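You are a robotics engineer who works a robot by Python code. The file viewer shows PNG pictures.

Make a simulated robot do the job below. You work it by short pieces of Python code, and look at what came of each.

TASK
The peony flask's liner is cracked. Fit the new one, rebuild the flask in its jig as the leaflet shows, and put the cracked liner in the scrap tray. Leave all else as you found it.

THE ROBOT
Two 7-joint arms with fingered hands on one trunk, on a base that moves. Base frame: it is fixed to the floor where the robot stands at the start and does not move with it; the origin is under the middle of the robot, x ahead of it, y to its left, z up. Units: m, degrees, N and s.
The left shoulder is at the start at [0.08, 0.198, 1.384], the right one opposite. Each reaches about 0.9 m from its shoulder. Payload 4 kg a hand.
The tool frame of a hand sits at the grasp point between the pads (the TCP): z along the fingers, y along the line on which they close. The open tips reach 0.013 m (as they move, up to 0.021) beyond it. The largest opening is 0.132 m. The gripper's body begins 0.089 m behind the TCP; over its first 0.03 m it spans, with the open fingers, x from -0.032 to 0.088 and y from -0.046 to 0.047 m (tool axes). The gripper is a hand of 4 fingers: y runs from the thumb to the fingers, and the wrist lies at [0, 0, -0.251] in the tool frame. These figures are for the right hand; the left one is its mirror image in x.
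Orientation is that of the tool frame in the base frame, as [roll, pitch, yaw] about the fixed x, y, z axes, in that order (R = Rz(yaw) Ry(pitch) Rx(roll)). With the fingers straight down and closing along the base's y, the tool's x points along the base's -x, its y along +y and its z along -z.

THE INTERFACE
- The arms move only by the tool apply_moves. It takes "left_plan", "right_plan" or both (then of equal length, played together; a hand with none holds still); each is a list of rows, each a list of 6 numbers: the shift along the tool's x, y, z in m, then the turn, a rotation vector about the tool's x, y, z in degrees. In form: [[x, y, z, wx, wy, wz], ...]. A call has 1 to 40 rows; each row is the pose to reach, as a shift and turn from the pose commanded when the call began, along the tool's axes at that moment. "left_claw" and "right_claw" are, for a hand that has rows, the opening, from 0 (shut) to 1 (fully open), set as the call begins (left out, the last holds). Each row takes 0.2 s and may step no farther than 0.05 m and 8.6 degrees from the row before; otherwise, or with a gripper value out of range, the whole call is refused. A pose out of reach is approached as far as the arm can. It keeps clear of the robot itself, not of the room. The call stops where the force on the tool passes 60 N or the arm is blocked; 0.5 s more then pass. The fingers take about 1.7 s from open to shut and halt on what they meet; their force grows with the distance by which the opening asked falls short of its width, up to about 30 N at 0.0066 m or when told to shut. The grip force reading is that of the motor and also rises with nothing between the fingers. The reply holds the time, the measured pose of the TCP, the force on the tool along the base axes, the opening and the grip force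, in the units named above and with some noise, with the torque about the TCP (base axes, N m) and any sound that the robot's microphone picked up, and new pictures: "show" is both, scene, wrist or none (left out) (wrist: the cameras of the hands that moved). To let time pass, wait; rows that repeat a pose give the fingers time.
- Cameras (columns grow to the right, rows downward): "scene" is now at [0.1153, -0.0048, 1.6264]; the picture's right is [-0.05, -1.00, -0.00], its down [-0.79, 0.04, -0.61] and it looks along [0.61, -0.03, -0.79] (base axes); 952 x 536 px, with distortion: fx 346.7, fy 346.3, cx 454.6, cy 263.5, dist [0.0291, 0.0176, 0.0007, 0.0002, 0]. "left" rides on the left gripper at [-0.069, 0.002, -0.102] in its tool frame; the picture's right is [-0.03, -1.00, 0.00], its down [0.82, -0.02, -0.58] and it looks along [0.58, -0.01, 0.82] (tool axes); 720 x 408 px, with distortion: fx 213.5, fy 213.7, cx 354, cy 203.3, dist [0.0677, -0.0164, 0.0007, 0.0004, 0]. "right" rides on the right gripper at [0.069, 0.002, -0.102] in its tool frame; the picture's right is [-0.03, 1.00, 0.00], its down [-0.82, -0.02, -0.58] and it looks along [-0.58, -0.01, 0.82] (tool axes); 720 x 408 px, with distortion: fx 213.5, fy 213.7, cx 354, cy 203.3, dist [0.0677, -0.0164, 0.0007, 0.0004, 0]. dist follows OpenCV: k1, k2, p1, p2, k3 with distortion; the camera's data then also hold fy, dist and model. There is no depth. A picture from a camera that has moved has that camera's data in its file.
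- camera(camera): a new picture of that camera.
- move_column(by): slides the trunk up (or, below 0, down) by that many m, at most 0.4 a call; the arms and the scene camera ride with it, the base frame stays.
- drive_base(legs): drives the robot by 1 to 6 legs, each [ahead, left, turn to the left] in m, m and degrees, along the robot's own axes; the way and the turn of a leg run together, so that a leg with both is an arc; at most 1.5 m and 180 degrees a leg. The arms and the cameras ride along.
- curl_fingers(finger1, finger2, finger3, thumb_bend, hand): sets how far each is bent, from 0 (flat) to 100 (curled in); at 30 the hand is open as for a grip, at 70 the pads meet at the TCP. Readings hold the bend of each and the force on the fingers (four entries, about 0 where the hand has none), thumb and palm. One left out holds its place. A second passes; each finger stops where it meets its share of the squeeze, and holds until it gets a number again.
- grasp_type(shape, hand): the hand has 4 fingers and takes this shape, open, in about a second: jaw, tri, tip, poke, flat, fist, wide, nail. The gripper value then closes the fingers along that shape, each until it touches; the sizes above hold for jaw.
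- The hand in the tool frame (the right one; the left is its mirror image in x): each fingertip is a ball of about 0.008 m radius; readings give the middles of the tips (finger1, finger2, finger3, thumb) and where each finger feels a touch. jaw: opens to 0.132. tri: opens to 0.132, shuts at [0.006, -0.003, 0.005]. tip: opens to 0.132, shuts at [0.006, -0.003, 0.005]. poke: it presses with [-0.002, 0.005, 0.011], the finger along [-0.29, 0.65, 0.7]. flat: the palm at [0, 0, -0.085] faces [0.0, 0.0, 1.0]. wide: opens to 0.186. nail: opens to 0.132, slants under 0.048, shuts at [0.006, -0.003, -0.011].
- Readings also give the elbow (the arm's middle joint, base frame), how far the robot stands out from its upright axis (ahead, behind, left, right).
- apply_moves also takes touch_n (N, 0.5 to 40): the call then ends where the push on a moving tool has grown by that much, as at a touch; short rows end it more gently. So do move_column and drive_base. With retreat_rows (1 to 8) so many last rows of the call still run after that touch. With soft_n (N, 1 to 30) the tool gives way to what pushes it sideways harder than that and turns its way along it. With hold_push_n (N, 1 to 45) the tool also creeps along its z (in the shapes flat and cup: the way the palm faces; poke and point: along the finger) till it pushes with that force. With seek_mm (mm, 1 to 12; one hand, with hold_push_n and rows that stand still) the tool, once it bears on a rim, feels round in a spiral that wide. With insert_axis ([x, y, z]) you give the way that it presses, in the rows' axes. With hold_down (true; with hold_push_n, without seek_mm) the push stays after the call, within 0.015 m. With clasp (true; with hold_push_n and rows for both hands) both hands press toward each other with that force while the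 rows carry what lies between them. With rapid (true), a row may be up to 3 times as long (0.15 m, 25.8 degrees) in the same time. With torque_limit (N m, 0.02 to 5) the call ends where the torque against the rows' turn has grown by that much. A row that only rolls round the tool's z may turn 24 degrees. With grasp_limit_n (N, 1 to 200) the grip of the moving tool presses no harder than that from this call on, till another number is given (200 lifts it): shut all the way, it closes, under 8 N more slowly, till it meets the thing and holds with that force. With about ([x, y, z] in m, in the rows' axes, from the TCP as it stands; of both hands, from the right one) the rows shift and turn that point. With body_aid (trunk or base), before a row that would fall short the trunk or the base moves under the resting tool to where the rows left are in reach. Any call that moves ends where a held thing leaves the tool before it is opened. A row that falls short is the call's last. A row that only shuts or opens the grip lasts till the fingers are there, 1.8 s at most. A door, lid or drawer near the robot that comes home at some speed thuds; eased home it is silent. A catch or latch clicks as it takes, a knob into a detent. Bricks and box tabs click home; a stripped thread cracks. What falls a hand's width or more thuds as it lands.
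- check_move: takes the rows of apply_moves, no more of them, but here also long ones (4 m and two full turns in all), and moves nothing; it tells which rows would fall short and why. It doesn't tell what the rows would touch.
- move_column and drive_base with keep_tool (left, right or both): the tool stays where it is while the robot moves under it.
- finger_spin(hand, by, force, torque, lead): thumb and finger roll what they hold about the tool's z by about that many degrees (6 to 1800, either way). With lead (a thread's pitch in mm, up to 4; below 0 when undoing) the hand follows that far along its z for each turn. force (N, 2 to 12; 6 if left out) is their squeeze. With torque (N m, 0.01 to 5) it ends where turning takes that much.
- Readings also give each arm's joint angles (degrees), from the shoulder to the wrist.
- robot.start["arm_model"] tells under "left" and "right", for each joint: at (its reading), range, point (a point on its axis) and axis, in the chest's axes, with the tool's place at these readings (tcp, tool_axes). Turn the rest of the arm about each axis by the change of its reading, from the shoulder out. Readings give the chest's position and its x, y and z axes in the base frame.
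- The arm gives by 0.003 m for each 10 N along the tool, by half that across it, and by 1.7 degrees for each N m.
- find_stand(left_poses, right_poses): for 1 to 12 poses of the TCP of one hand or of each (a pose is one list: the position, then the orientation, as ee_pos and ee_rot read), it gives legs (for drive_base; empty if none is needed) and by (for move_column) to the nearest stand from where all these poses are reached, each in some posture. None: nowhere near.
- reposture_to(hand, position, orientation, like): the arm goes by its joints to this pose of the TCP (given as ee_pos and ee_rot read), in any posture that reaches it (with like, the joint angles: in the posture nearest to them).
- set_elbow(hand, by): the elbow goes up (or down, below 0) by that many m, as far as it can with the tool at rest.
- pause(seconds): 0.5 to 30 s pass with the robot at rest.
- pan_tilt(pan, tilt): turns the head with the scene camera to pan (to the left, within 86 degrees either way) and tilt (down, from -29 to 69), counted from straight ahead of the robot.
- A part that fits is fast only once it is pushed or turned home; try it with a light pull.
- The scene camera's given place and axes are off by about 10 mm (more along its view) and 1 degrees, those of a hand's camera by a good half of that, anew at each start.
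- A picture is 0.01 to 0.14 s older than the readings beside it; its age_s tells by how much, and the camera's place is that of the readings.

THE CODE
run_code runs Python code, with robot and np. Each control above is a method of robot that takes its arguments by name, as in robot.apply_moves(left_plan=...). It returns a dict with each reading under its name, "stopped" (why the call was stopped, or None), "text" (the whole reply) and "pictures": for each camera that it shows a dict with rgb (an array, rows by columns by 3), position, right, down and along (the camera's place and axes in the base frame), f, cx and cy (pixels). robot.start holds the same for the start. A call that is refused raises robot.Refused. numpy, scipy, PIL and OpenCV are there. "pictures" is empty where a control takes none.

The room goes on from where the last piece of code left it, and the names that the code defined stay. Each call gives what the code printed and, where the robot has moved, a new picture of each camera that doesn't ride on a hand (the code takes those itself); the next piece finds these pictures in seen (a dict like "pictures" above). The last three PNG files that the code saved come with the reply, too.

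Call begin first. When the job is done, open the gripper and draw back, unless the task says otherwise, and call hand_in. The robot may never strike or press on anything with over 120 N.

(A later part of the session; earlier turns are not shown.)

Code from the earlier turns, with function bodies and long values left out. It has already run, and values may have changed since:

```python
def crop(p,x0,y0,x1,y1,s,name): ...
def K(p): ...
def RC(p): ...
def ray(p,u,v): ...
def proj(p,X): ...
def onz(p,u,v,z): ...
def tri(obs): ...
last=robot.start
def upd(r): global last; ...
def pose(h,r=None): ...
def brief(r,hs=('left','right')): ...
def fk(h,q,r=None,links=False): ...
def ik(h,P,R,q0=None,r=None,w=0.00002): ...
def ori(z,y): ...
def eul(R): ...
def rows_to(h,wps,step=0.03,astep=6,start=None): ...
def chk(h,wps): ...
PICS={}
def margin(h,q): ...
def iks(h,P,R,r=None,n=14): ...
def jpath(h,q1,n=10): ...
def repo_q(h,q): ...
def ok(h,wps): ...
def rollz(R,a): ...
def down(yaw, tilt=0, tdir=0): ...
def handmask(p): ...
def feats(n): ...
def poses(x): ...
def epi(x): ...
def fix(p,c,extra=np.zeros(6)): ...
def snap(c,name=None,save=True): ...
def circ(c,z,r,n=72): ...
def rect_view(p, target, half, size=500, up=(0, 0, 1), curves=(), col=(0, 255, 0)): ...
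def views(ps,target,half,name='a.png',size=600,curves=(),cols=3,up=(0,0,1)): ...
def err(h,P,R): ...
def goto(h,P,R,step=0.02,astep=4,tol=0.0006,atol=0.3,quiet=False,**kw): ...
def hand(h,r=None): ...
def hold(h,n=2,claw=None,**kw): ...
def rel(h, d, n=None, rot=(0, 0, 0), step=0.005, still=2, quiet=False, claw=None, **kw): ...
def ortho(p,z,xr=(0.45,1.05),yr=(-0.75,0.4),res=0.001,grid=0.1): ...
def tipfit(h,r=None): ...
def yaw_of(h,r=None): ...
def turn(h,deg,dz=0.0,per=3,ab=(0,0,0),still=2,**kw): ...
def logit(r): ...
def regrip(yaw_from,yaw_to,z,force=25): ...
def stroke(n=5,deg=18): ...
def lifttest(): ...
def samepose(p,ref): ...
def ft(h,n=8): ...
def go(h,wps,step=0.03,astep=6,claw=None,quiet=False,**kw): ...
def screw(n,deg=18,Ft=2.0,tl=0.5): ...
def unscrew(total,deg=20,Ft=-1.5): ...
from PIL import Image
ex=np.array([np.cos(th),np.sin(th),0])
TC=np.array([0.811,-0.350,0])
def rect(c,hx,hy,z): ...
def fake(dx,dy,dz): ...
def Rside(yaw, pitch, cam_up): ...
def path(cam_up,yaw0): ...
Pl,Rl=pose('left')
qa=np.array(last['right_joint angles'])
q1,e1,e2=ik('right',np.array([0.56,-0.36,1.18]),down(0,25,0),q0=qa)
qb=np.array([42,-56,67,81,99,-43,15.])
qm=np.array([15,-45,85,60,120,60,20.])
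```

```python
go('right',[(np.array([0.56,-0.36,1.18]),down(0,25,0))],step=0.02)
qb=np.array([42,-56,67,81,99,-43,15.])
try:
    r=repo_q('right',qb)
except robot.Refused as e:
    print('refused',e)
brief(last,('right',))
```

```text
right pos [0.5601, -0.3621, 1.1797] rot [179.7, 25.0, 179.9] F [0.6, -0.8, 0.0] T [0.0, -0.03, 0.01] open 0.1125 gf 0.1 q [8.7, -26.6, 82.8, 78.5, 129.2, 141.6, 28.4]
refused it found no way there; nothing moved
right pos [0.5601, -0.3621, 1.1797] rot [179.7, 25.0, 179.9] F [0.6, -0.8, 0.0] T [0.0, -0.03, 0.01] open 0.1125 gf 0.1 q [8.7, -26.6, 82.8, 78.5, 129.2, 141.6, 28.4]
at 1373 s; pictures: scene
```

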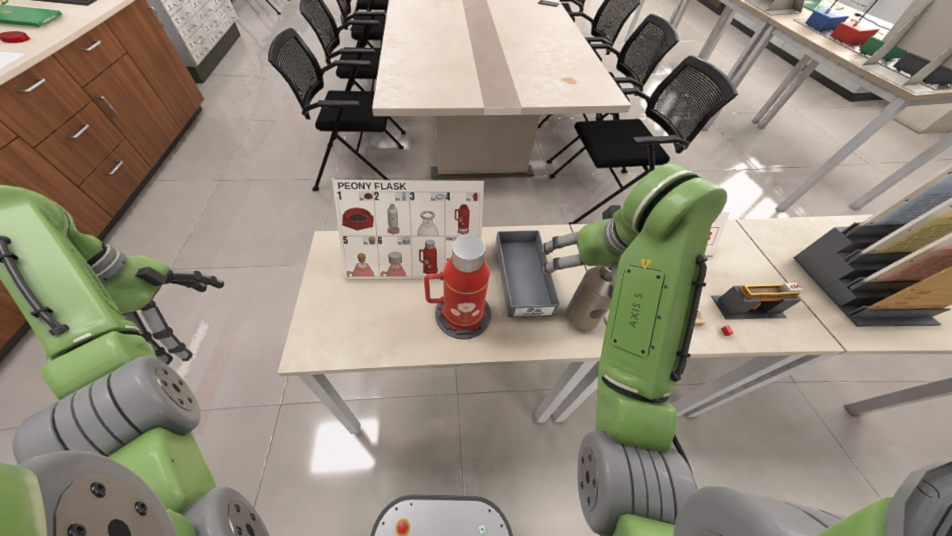

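```python
qa=np.array(last['right_joint angles'])
for t in (0.3,0.6,1.0):
    q=qa+(qb-qa)*t
    P,R=fk('right',q); print('aim',q.round(),P.round(3))
    assert P[2]>1.14
    try:
        r=repo_q('right',q)
    except robot.Refused as e:
        print('refused',e); break
brief(last,('right',))
```

```text
aim [ 19. -35.  78.  79. 120.  86.  24.] [ 0.548 -0.6    1.201]
right pos [0.547, -0.6006, 1.2051] rot [-121.5, 13.2, -156.1] F [-0.4, 1.4, 0.1] T [0.03, -0.02, -0.01] open 0.1125 gf 0.1 q [18.7, -35.4, 78.7, 79.6, 119.9, 87.4, 23.5]
[0.0512, -0.1147, 1.4336]
aim [ 29. -44.  73.  80. 111.  31.  20.] [ 0.543 -0.653  1.272]
refused it found no way there; nothing moved
right pos [0.547, -0.6006, 1.2051] rot [-121.5, 13.2, -156.1] F [-0.4, 1.4, 0.1] T [0.03, -0.02, -0.01] open 0.1125 gf 0.1 q [18.7, -35.4, 78.7, 79.6, 119.9, 87.4, 23.5]
at 1375 s; pictures: scene
```

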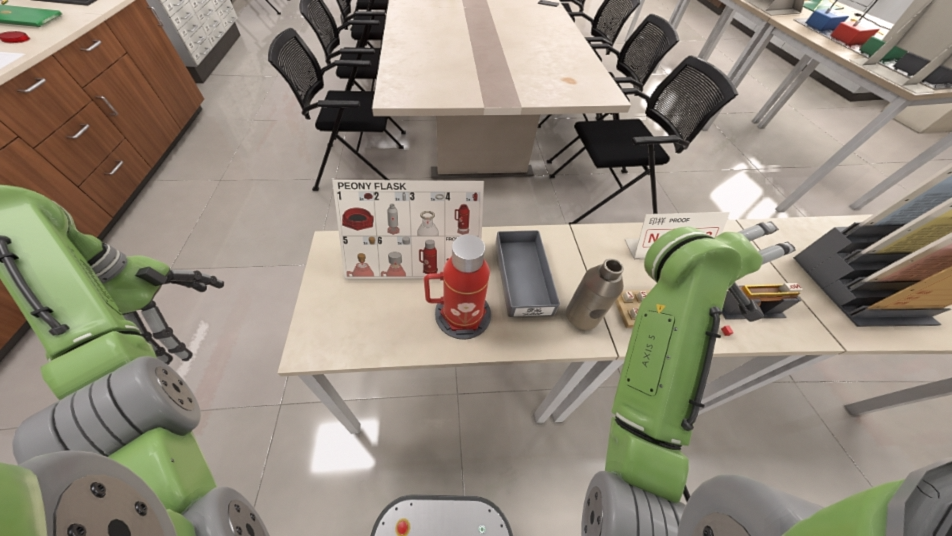

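```python
qa=np.array(last['right_joint angles'])
for P,yaw in (([0.62,-0.50,1.16],-5),([0.60,-0.52,1.16],0),([0.57,-0.52,1.15],4),([0.56,-0.52,1.10],4)):
    q,e1,e2=ik('right',np.array(P),Rside(yaw,90,True),q0=np.array([42,-20,50,70,105,-55,15.]))
    print(P,yaw,q.round(),round(e1,4))
    zs=[fk('right',qa+(q-qa)*t)[0].round(3).tolist() for t in np.linspace(0,1,6)]
    print('   ',zs)
```

```text
[0.62, -0.5, 1.16] -5 [ 34. -39.  59.  77.  87. -35.  23.] 0.0
    [[0.546, -0.6, 1.207], [0.547, -0.648, 1.253], [0.562, -0.651, 1.289], [0.59, -0.618, 1.291], [0.616, -0.563, 1.247], [0.62, -0.5, 1.16]]
[0.6, -0.52, 1.16] 0 [ 43. -35.  56.  78.  95. -51.  25.] 0.0
    [[0.546, -0.6, 1.207], [0.547, -0.658, 1.261], [0.561, -0.666, 1.301], [0.586, -0.634, 1.303], [0.606, -0.58, 1.254], [0.6, -0.52, 1.16]]
[0.57, -0.52, 1.15] 4 [ 50. -36.  54.  79. 102. -63.  26.] 0.0
    [[0.546, -0.6, 1.207], [0.546, -0.664, 1.262], [0.556, -0.673, 1.302], [0.575, -0.64, 1.301], [0.587, -0.584, 1.247], [0.57, -0.52, 1.15]]
[0.56, -0.52, 1.1] 4 [ 51. -33.  48.  75. 108. -65.  17.] 0.0
    [[0.546, -0.6, 1.207], [0.548, -0.665, 1.245], [0.56, -0.678, 1.268], [0.577, -0.649, 1.252], [0.584, -0.592, 1.193], [0.56, -0.52, 1.1]]
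at 1375 s; pictures: none, as the robot has not moved
```

```python
qb,e1,e2=ik('right',np.array([0.58,-0.52,1.16]),Rside(4,90,True),q0=np.array([50,-30,50,75,102,-63,26.]))
print(qb.round())
try:
    r=repo_q('right',qb)
except robot.Refused as e:
    print('refused',e)
    for q in ([28,-25,62,78,112,45,24],[35,-25,58,78,108,25,24]):
        print(fk('right',np.array(q,float))[0].round(3))
brief(last,('right',))
```

```text
[ 48. -34.  53.  80. 100. -62.  28.]
refused it found no way there; nothing moved
[ 0.566 -0.695  1.269]
[ 0.555 -0.716  1.284]
right pos [0.547, -0.6006, 1.2051] rot [-121.5, 13.2, -156.1] F [-0.4, 1.4, 0.1] T [0.03, -0.02, -0.01] open 0.1125 gf 0.1 q [18.7, -35.4, 78.7, 79.6, 119.9, 87.4, 23.5]
at 1375 s; pictures: scene
```

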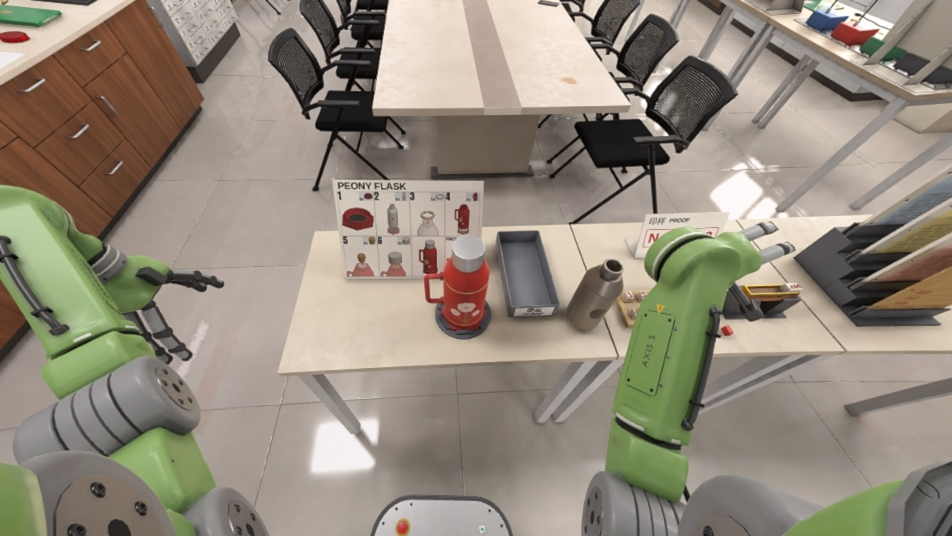

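```python
def tryq(q,zmin=1.15):
    qa=np.array(last['right_joint angles']); q=np.array(q,float)
    ps=np.array([fk('right',qa+(q-qa)*t)[0] for t in np.linspace(0,1,9)])
    print('aim',q,ps[-1].round(3),'zmin',ps[:,2].min().round(3),'ymin',ps[:,1].min().round(3),'xmax',ps[:,0].max().round(3))
    assert ps[:,2].min()>zmin
    try:
        repo_q('right',q); return True
    except robot.Refused as e:
        print('refused',e); return False
if tryq([12,-25,68,72,115,45,22]):
    tryq([15,-22,58,72,105,-40,22])
```

```text
aim [ 12. -25.  68.  72. 115.  45.  22.] [ 0.669 -0.558  1.277] zmin 1.207 ymin -0.603 xmax 0.669
right pos [0.6697, -0.558, 1.2791] rot [-90.6, -13.1, -132.5] F [0.1, 1.1, -0.7] T [0.01, -0.02, -0.03] open 0.1125 gf 0.0 q [11.8, -24.9, 68.2, 72.3, 114.7, 45.9, 21.5]
[0.0515, -0.1147, 1.4336]
aim [ 15. -22.  58.  72. 105. -40.  22.] [ 0.707 -0.322  1.298] zmin 1.281 ymin -0.558 xmax 0.716
right pos [0.7067, -0.3211, 1.3004] rot [-15.2, -72.1, -143.0] F [-0.2, -0.2, 0.7] T [0.01, 0.0, 0.01] open 0.1125 gf 0.0 q [14.9, -22.2, 58.3, 73.0, 103.4, -39.8, 23.7]
[0.0524, -0.1158, 1.431]
at 1379 s; pictures: scene
```

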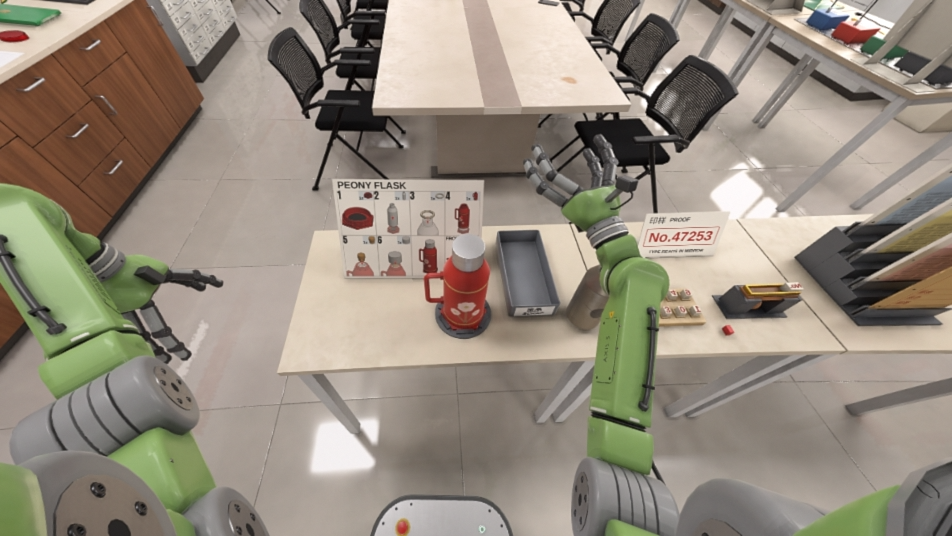

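```python
YAW=4.3
Rg=Rside(YAW,90,True); ag=Rg.as_matrix()[:,2]
LC=np.array([0.669,-0.5045])
G=np.array([LC[0],LC[1],0.895])-ag*0.016
W1=G-ag*0.09+[0,0,0.25]; W2=G-ag*0.09
print(chk('right',[(W1,Rg)]))
print(chk('right',[(W1,Rg),(W2,Rg)]))
print(chk('right',[(W1,Rg),(W2,Rg),(G,Rg),(G+[0,0,0.12],Rg)]))
```

```text
every row is in reach
None
every row is in reach
None
every row is in reach
None
at 1379 s; pictures: scene
```

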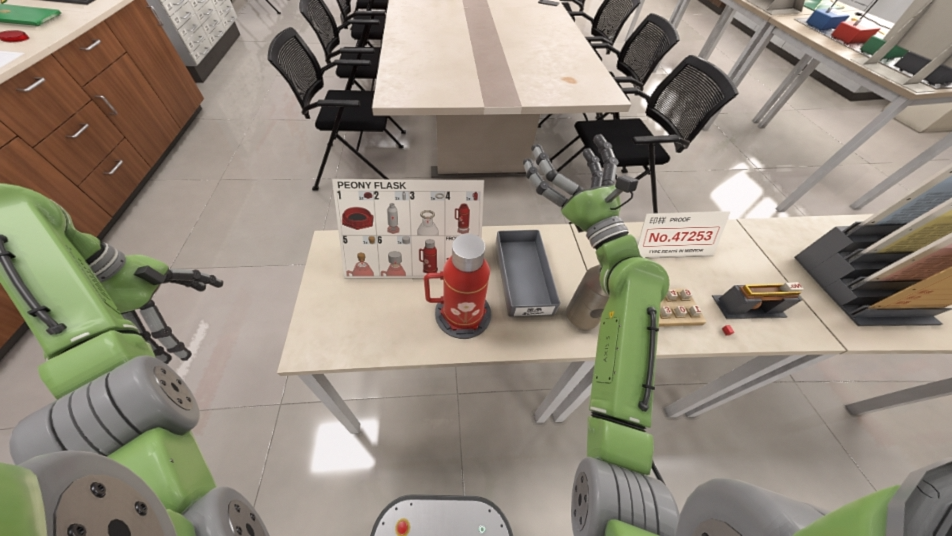

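```python
go('right',[(W1,Rg)],step=0.02,astep=4,claw=0.71)
hold('right',3)
print(last['right_opening'],last['right_fingertips'],last['right_bend'])
hold('right',5,claw=1.0)
print(last['right_opening'],last['right_fingertips'])
snap('right','r_pre1',False)
cur=[circ(LC,1.029,0.0225),circ(LC,1.001,0.0225),circ(LC,0.967,0.047),circ(LC,0.79,0.047)]
Image.fromarray(PICS['r_pre1']['rgb']).resize((1440,816)).save('b.png')
```

```text
right pos [0.5637, -0.5124, 1.1443] rot [-98.4, -89.8, -77.3] F [0.6, 0.7, -0.3] T [0.02, -0.02, 0.0] open 0.0921 gf 0.1 q [49.5, -38.2, 54.3, 80.3, 102.6, -63.4, 25.3]
right pos [0.5637, -0.5124, 1.1441] rot [-102.4, -89.7, -73.4] F [0.3, 0.1, -0.6] T [-0.02, -0.01, -0.01] open 0.0921 gf 0.0 q [49.5, -38.2, 54.3, 80.3, 102.6, -63.4, 25.4]
  ff [0.0, 0.1, 0.1, 0.0, 0.0, 0.1] bend [42.0, 42.0, 42.0, 43.0] tips [[0.0178, 0.0553, 0.0061], [-0.0176, 0.0549, 0.0062], [-0.0179, -0.0541, 0.0063], [0.0194, -0.0551, 0.0051]]
   ["right joints allow a turn about the tool's z of: [70.0, -200.0]"]
0.0921 [[0.0178, 0.0553, 0.0061], [-0.0176, 0.0549, 0.0062], [-0.0179, -0.0541, 0.0063], [0.0194, -0.0551, 0.0051]] [42.0, 42.0, 42.0, 43.0]
right pos [0.5637, -0.5124, 1.1441] rot [-102.7, -89.7, -73.2] F [-0.7, 0.6, -0.1] T [-0.02, -0.01, -0.01] open 0.1315 gf 0.0 q [49.5, -38.2, 54.3, 80.3, 102.6, -63.4, 25.4]
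  ff [0.0, 0.0, 0.0, 0.0, 0.1, 0.0] bend [30.0, 30.0, 30.0, 30.0] tips [[0.0179, 0.0739, 0.0047], [-0.0184, 0.0738, 0.0047], [-0.0178, -0.0738, 0.0052], [0.0193, -0.0736, 0.0048]]
   ["right joints allow a turn about the tool's z of: [70.0, -200.0]"]
0.1315 [[0.0179, 0.0739, 0.0047], [-0.0184, 0.0738, 0.0047], [-0.0178, -0.0738, 0.0052], [0.0193, -0.0736, 0.0048]]
at 1386 s; pictures: scene, b.png
```

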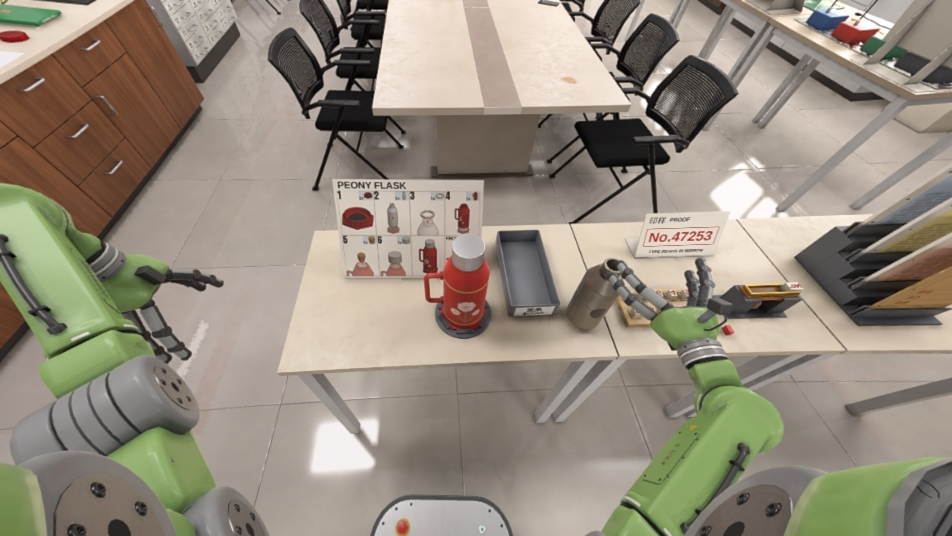

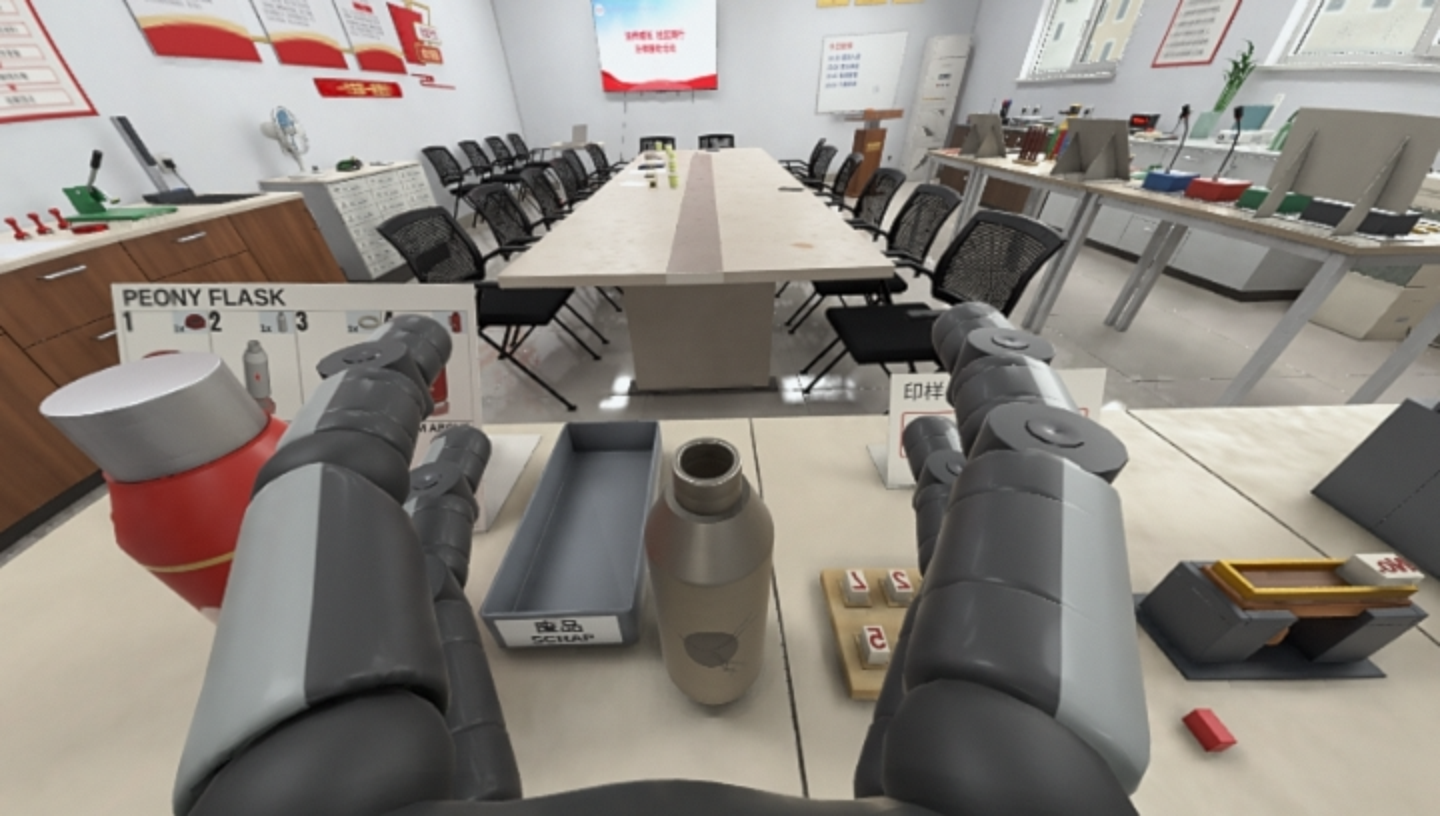

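```python
go('right',[(W2+[0,0,0.06],Rg)],step=0.015)
goto('right',W2,Rg,step=0.005,touch_n=4)
snap('right','r_pre2',False)
cur=[circ(LC,1.029,0.0225),circ(LC,1.001,0.0225),circ(LC,0.967,0.047),circ(LC,0.895,0.047),circ(LC,0.79,0.047)]
snap('scene','s_pre2',False)
views(['r_pre1','r_pre2','s_pre2'],[LC[0],LC[1],0.91],0.16,curves=cur,size=650,name='a.png')
```

```text
right pos [0.5638, -0.5134, 0.9545] rot [94.5, -89.7, 89.6] F [-0.2, -0.5, 0.7] T [0.0, 0.0, 0.0] open 0.1315 gf 0.0 q [49.9, -15.9, 27.4, 53.8, 125.4, -68.2, -11.0]
right pos [0.5634, -0.5123, 0.8949] rot [-108.6, -89.7, -67.1] F [-0.4, 0.3, 0.4] T [0.02, -0.02, 0.0] open 0.1315 gf 0.1 q [49.6, -2.9, 15.2, 40.4, 134.2, -73.1, -22.7]
at 1393 s; pictures: scene, a.png
```

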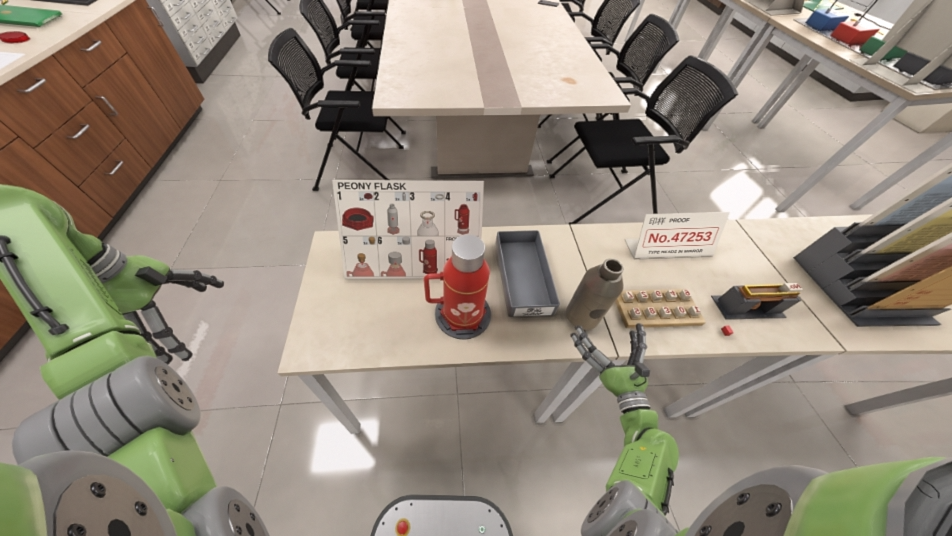

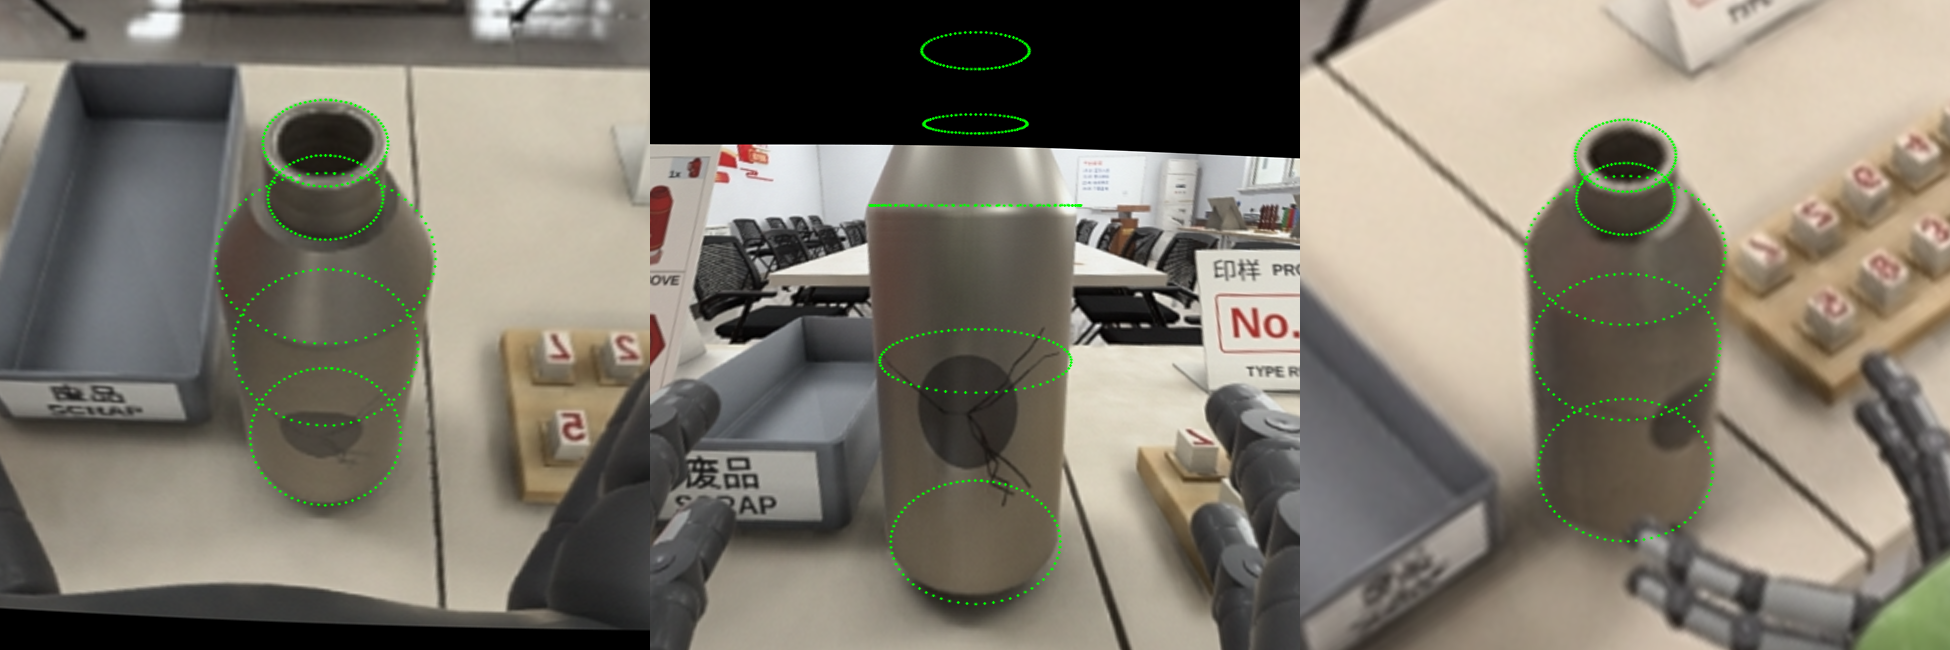

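```python
LC=np.array([0.669,-0.5032])
G=np.array([LC[0],LC[1],0.895])-ag*0.013
goto('right',G,Rg,step=0.005,touch_n=2.5)
hold('right',3,claw=0.80)
snap('right','r_pre3',False)
cur=[circ(LC,0.967,0.047),circ(LC,0.895,0.047),circ(LC,0.79,0.047)]
views(['r_pre3'],[LC[0],LC[1],0.88],0.13,curves=cur,size=900,name='a.png')
```

```text
right pos [0.6545, -0.5049, 0.8962] rot [-130.4, -89.8, -45.4] F [0.6, -0.3, 0.5] T [-0.01, 0.03, -0.01] open 0.1315 gf 0.0 q [37.1, 17.6, 3.3, 26.8, 145.3, -66.1, -35.8]
right pos [0.6544, -0.5046, 0.8958] rot [-134.5, -89.8, -41.4] F [-0.4, 0.1, -0.6] T [0.0, 0.01, 0.02] open 0.1045 gf 0.1 q [37.0, 17.4, 3.4, 26.9, 145.3, -66.0, -35.8]
  ff [0.0, 0.0, 0.0, 0.1, 0.0, 0.0] bend [38.0, 38.0, 38.0, 38.0] tips [[0.0188, 0.0608, 0.0049], [-0.0182, 0.0606, 0.0053], [-0.0182, -0.0613, 0.0052], [0.019, -0.0595, 0.0056]]
   ["right joints allow a turn about the tool's z of: [210.0, -130.0]"]
at 1400 s; pictures: scene, a.png
```

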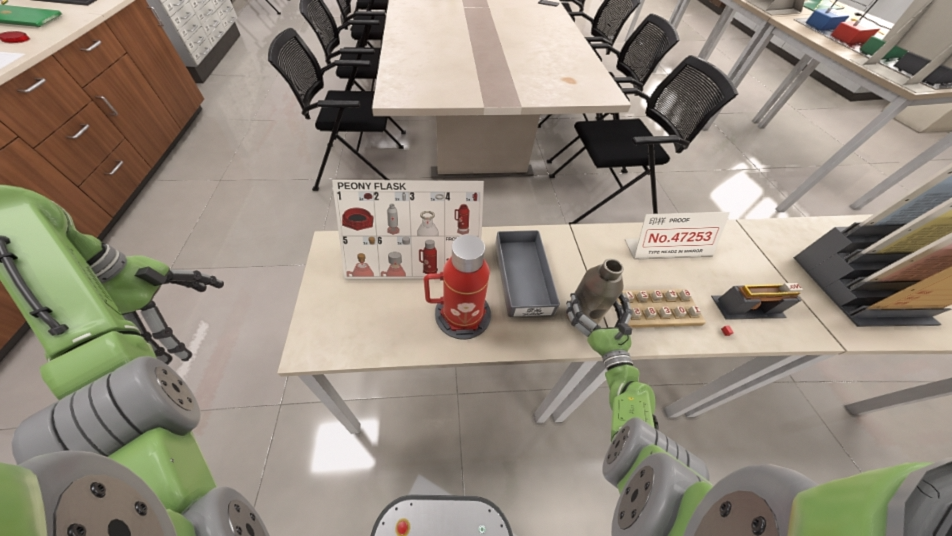

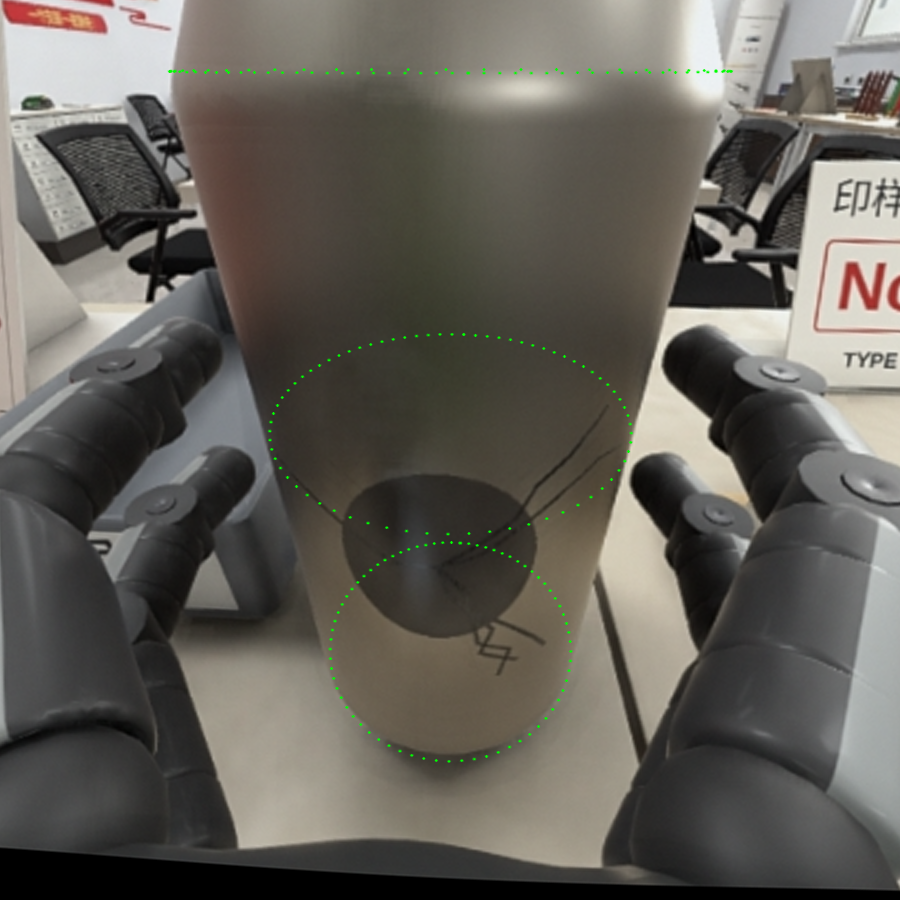

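```python
goto('right',G,Rg,step=0.002)
hold('right',5,claw=0,grasp_limit_n=5)
hold('right',4,claw=0,grasp_limit_n=14)
snap('right','r_g0',False)
Pg,Rg1=pose('right')
rel('right',[0,0,0.012],step=0.003,still=4)
print(last['right_mean force'],last['right_fingertips'],last['right_finger forces'])
snap('right','r_g1',False)
Image.fromarray(np.hstack([PICS['r_g0']['rgb'],PICS['r_g1']['rgb']])).resize((1920,544)).save('a.png')
```

```text
right pos [0.6569, -0.5033, 0.8952] rot [-14.1, -89.8, -161.7] F [-0.3, 0.2, -0.9] T [-0.03, -0.05, 0.01] open 0.1046 gf 0.0 q [36.7, 18.5, 2.3, 26.2, 146.4, -66.6, -36.6]
right pos [0.6568, -0.5038, 0.894] rot [-19.5, -89.9, -156.3] F [-1.1, -0.4, 0.6] T [-0.02, 0.01, 0.03] open 0.0887 gf 4.6 q [36.8, 19.1, 1.9, 25.8, 146.6, -67.0, -36.8]
  ff [3.5, 4.4, 4.5, 0.1, 2.6, 0.1] bend [42.0, 42.0, 45.0, 43.0] tips [[0.0185, 0.0546, 0.005], [-0.0186, 0.0536, 0.0052], [-0.0184, -0.0512, 0.0051], [0.0187, -0.0493, 0.0056]]
   ["right joints allow a turn about the tool's z of: [210.0, -130.0]"]
right pos [0.6568, -0.5039, 0.894] rot [-21.5, -89.8, -154.2] F [-1.2, -0.8, 0.2] T [0.01, 0.03, -0.02] open 0.0859 gf 13.8 q [36.8, 19.0, 1.9, 25.8, 146.6, -66.9, -36.8]
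  ff [10.6, 11.6, 12.1, 0.0, 9.8, 0.0] bend [43.0, 42.0, 45.0, 44.0] tips [[0.018, 0.0528, 0.005], [-0.0183, 0.0524, 0.0049], [-0.0175, -0.0487, 0.005], [0.0192, -0.0491, 0.0057]]
   ["right joints allow a turn about the tool's z of: [210.0, -130.0]"]
right pos [0.6562, -0.5045, 0.9081] rot [-92.1, -89.8, -83.6] F [0.5, 0.2, -3.2] T [0.02, 0.03, 0.0] open 0.0861 gf 14.0 q [36.9, 11.8, 8.4, 32.1, 142.0, -62.9, -32.5]
[-0.06, 0.12, -3.58] [[0.018, 0.0528, 0.005], [-0.0183, 0.0524, 0.0049], [-0.0175, -0.0487, 0.005], [0.0192, -0.0491, 0.0057]] [10.4, 11.4, 12.3, 0.0, 9.8, 0.0]
at 1407 s; pictures: scene, a.png
```

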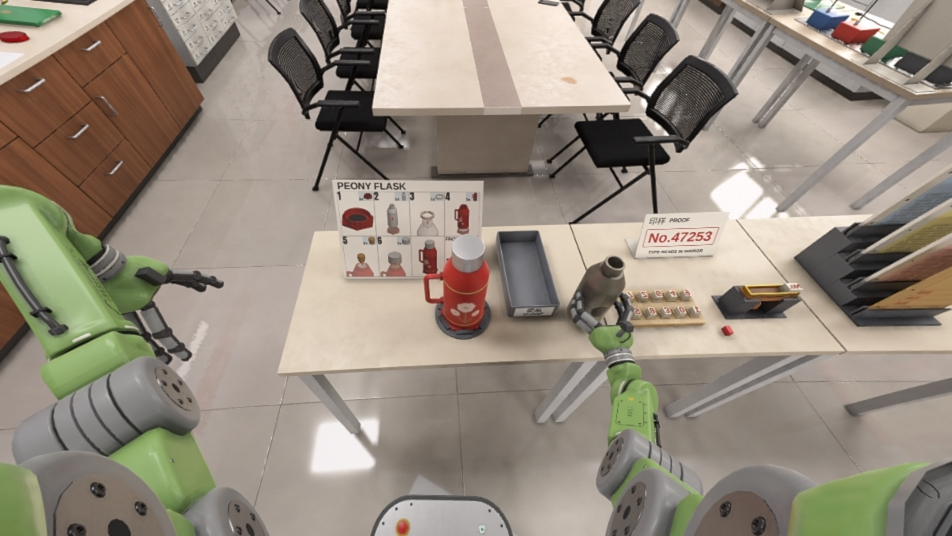

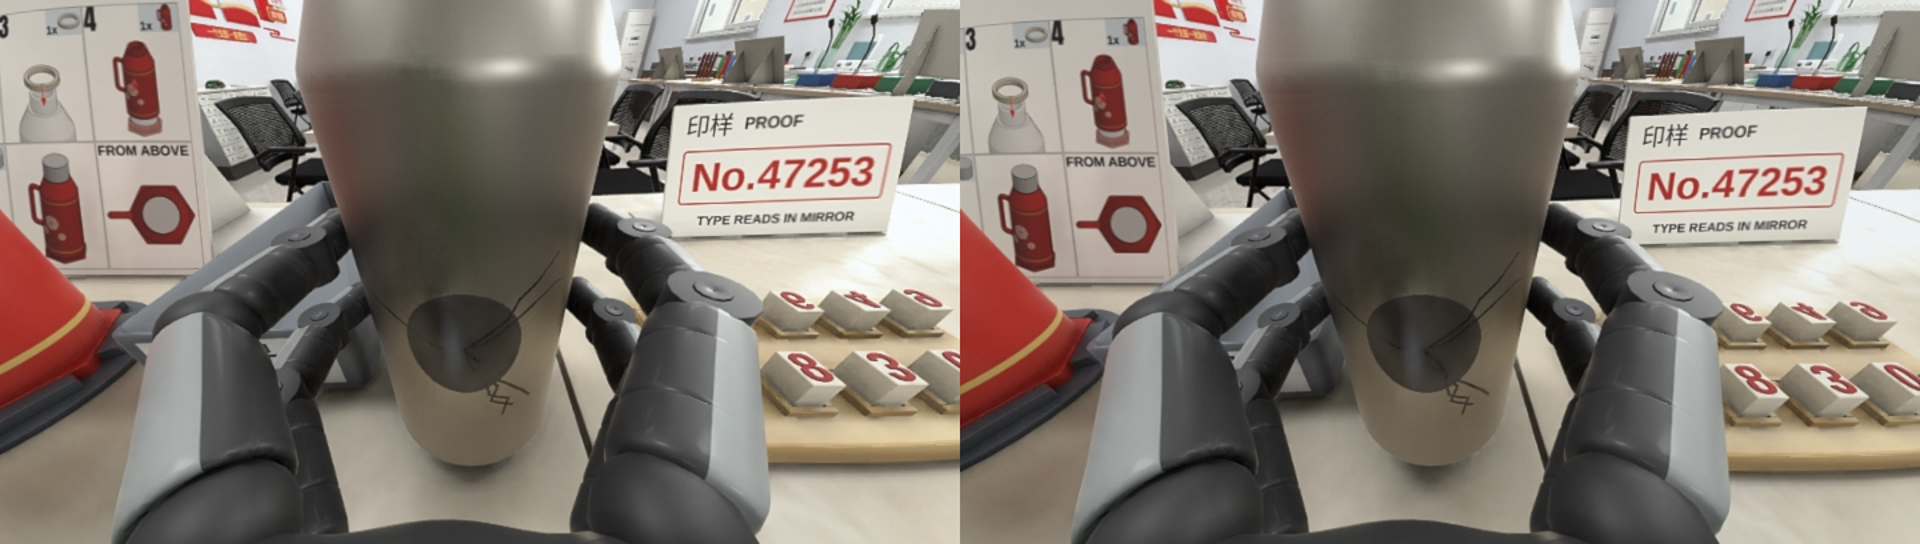

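```python
def liner_curves(P,R,off,h0):
    # liner axis along tool x; off=(y,z) of the axis in the tool frame; h0 = TCP height over the liner's bottom
    M=R.as_matrix(); cs=[]
    for h,r in ((0.0,0.037),(0.010,0.047),(0.115,0.047),(0.185,0.047),(0.221,0.0225),(0.249,0.0225)):
        a=np.linspace(0,2*np.pi,72)
        loc=np.stack([np.full_like(a,h-h0),off[0]+r*np.cos(a),off[1]+r*np.sin(a)],1)
        cs.append(P+loc@M.T)
    return cs
OFF=np.array([0.0012,0.0122]); H0=0.114
P,R=pose('right'); snap('scene','s_g1',False)
views(['r_g1','s_g1'],P+ag*0.012,0.15,curves=liner_curves(P,R,OFF,H0),size=900,name='a.png')
Pm=np.array([0.66,-0.50,0.96])
wps=[(np.array([P[0],P[1],0.96]),Rg)]+[(Pm,Rside(YAW,p,True)) for p in (60,30,0)]
chk('right',wps)
q=np.array(last['right_joint angles'])
for Pp,Rr in wps:
    q,e1,e2=ik('right',Pp,Rr,q0=q); print(q.round(),round(e1,4))
```

```text
every row is in reach
[ 37.  -2.  22.  45. 130. -55. -20.] 0.0
[ 33. -20.  60.  41.  66. -47.  36.] 0.0
[ 26.  -7.  69.  27.  37. -75.  77.] 0.0
[ 19.  33.  42.   7.  31. -99.  97.] 0.0
at 1407 s; pictures: scene, a.png
```

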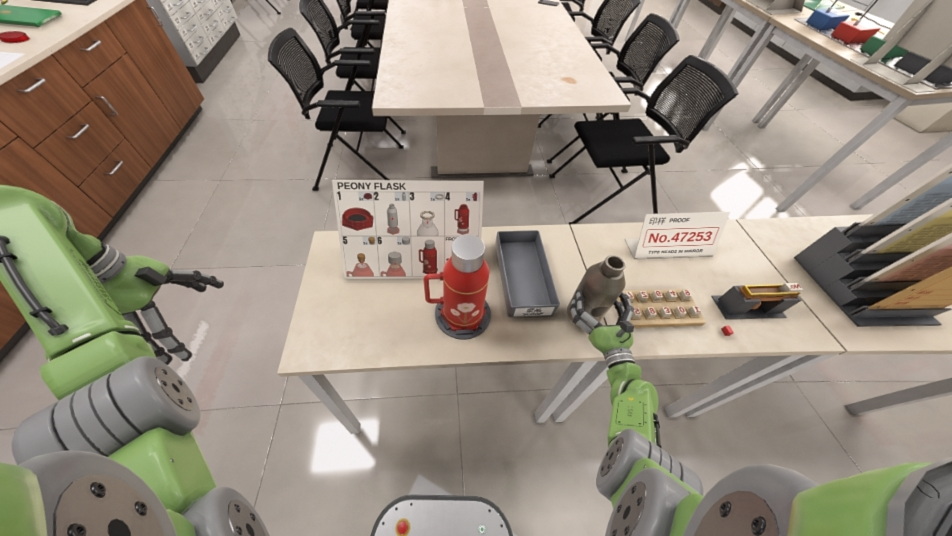

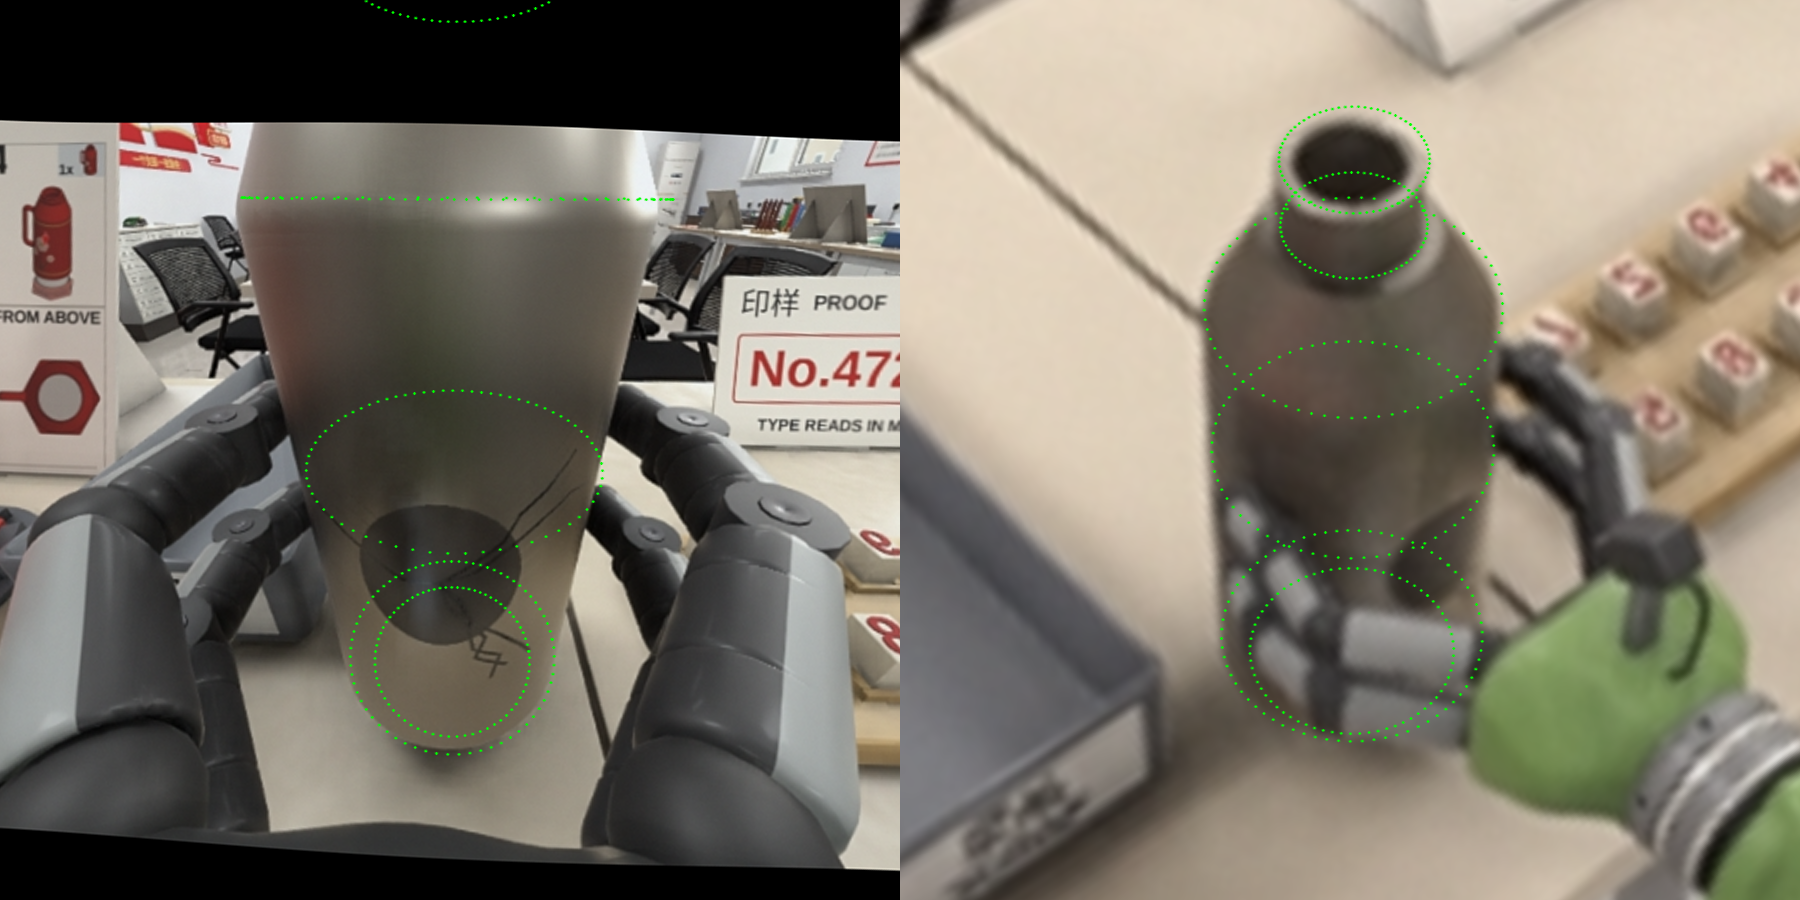

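```python
OFF=np.array([0.0003,0.0122])
Pm=np.array([0.66,-0.503,0.95])
go('right',[(np.array([P[0],P[1],0.95]),Rg)],step=0.006)
go('right',[(Pm,Rside(YAW,45,True))],step=0.01,astep=2.0)
hold('right',3)
snap('right','r_g2',False)
Image.fromarray(np.hstack([PICS['r_g1']['rgb'],PICS['r_g2']['rgb']])).resize((1920,544)).save('a.png')
```

```text
right pos [0.6564, -0.5011, 0.9496] rot [-127.1, -89.9, -48.7] F [-0.8, 0.4, -3.0] T [0.02, 0.05, 0.02] open 0.0861 gf 13.9 q [36.8, -0.8, 20.2, 44.2, 131.8, -55.7, -22.2]
right pos [0.6619, -0.5053, 0.9489] rot [179.9, -44.8, 4.3] F [0.3, 0.3, -3.1] T [0.01, 0.05, -0.03] open 0.086 gf 14.0 q [29.9, -16.7, 71.7, 27.2, 47.4, -55.4, 55.5]
right pos [0.6618, -0.5054, 0.9489] rot [179.9, -45.0, 4.2] F [0.8, 0.5, -3.5] T [0.05, 0.02, -0.01] open 0.086 gf 14.1 q [29.9, -16.8, 71.7, 27.2, 47.4, -55.4, 55.5]
  ff [10.2, 11.2, 12.1, 0.1, 9.6, 0.0] bend [43.0, 43.0, 45.0, 45.0] tips [[0.018, 0.0528, 0.005], [-0.0183, 0.0524, 0.0049], [-0.0175, -0.0487, 0.005], [0.0192, -0.0491, 0.0057]]
   ["right joints allow a turn about the tool's z of: [120.0, -240.0]"]
at 1415 s; pictures: scene, a.png
```

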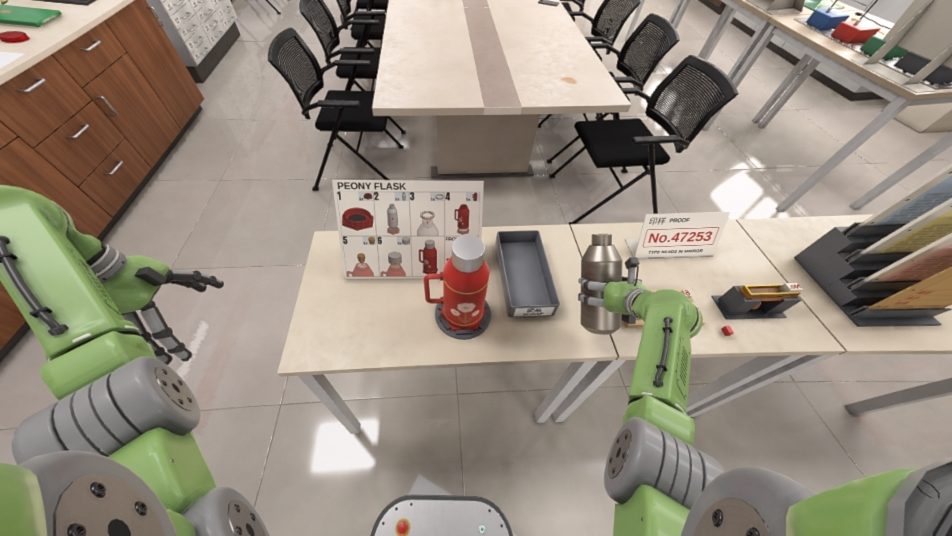

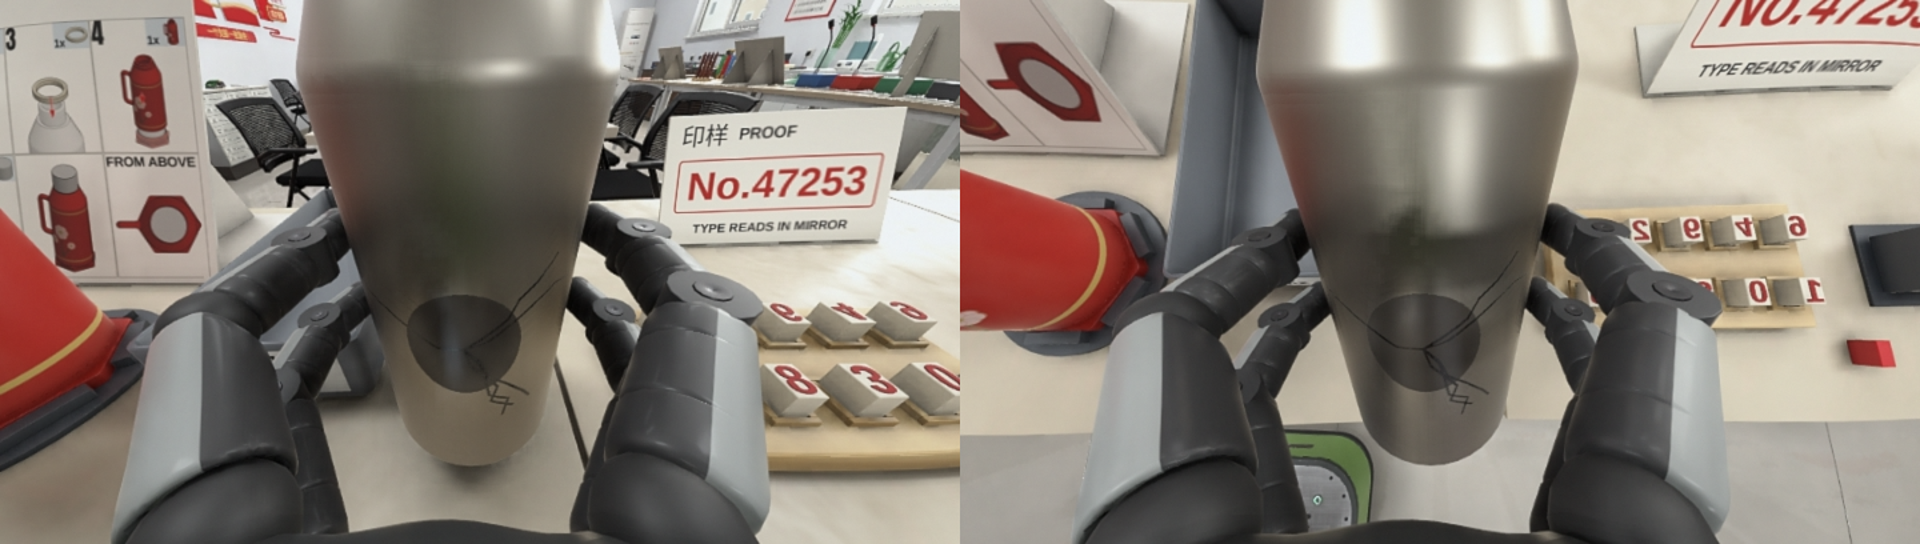

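```python
go('right',[(np.array([0.66,-0.503,0.965]),Rside(YAW,10,True))],step=0.01,astep=2.0)
snap('right','r_g3',False)
q0=np.array(last['right_joint angles']); P,R=pose('right')
E=TC-ex*0.0105+np.array([0,0,0.843])
for dx,dz in ((0.12,-0.12),(0.13,-0.14)):
    r_=fake(dx,0,dz); q=q0
    for Pp,Rr in ((P+[dx,0,0],R),(E+[0,0,0.11],Rside(YAW,0,True)),(E,Rside(YAW,0,True))):
        q,e1,e2=ik('right',Pp,Rr,q0=q,r=r_); print(dx,dz,q.round(),round(e1,4))
Image.fromarray(np.hstack([PICS['r_g1']['rgb'],PICS['r_g3']['rgb']])).resize((1920,544)).save('a.png')
print(last['stands out'],last['chest position'])
```

```text
right pos [0.6594, -0.5025, 0.9664] rot [179.6, -10.3, 4.6] F [0.4, -0.1, -3.2] T [-0.01, 0.02, -0.01] open 0.0865 gf 13.8 q [21.4, 14.8, 64.6, 8.9, 32.5, -94.2, 91.8]
0.12 -0.12 [  21.   17.   80.    4.   40. -111.  100.] 0.0
0.12 -0.12 [   4.   28.   67.    4.   42. -122.  124.] 0.0
0.12 -0.12 [   4.   27.   51.    9.   33. -105.  115.] 0.0
0.13 -0.14 [  21.   19.   81.    4.   42. -115.  102.] 0.0
0.13 -0.14 [   4.   25.   72.    4.   45. -126.  126.] 0.0
0.13 -0.14 [   4.   22.   58.   10.   36. -110.  117.] 0.0
[0.682, 0.275, 0.594, 0.46] [0.0541, -0.1154, 1.4177]
at 1419 s; pictures: scene, a.png
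```

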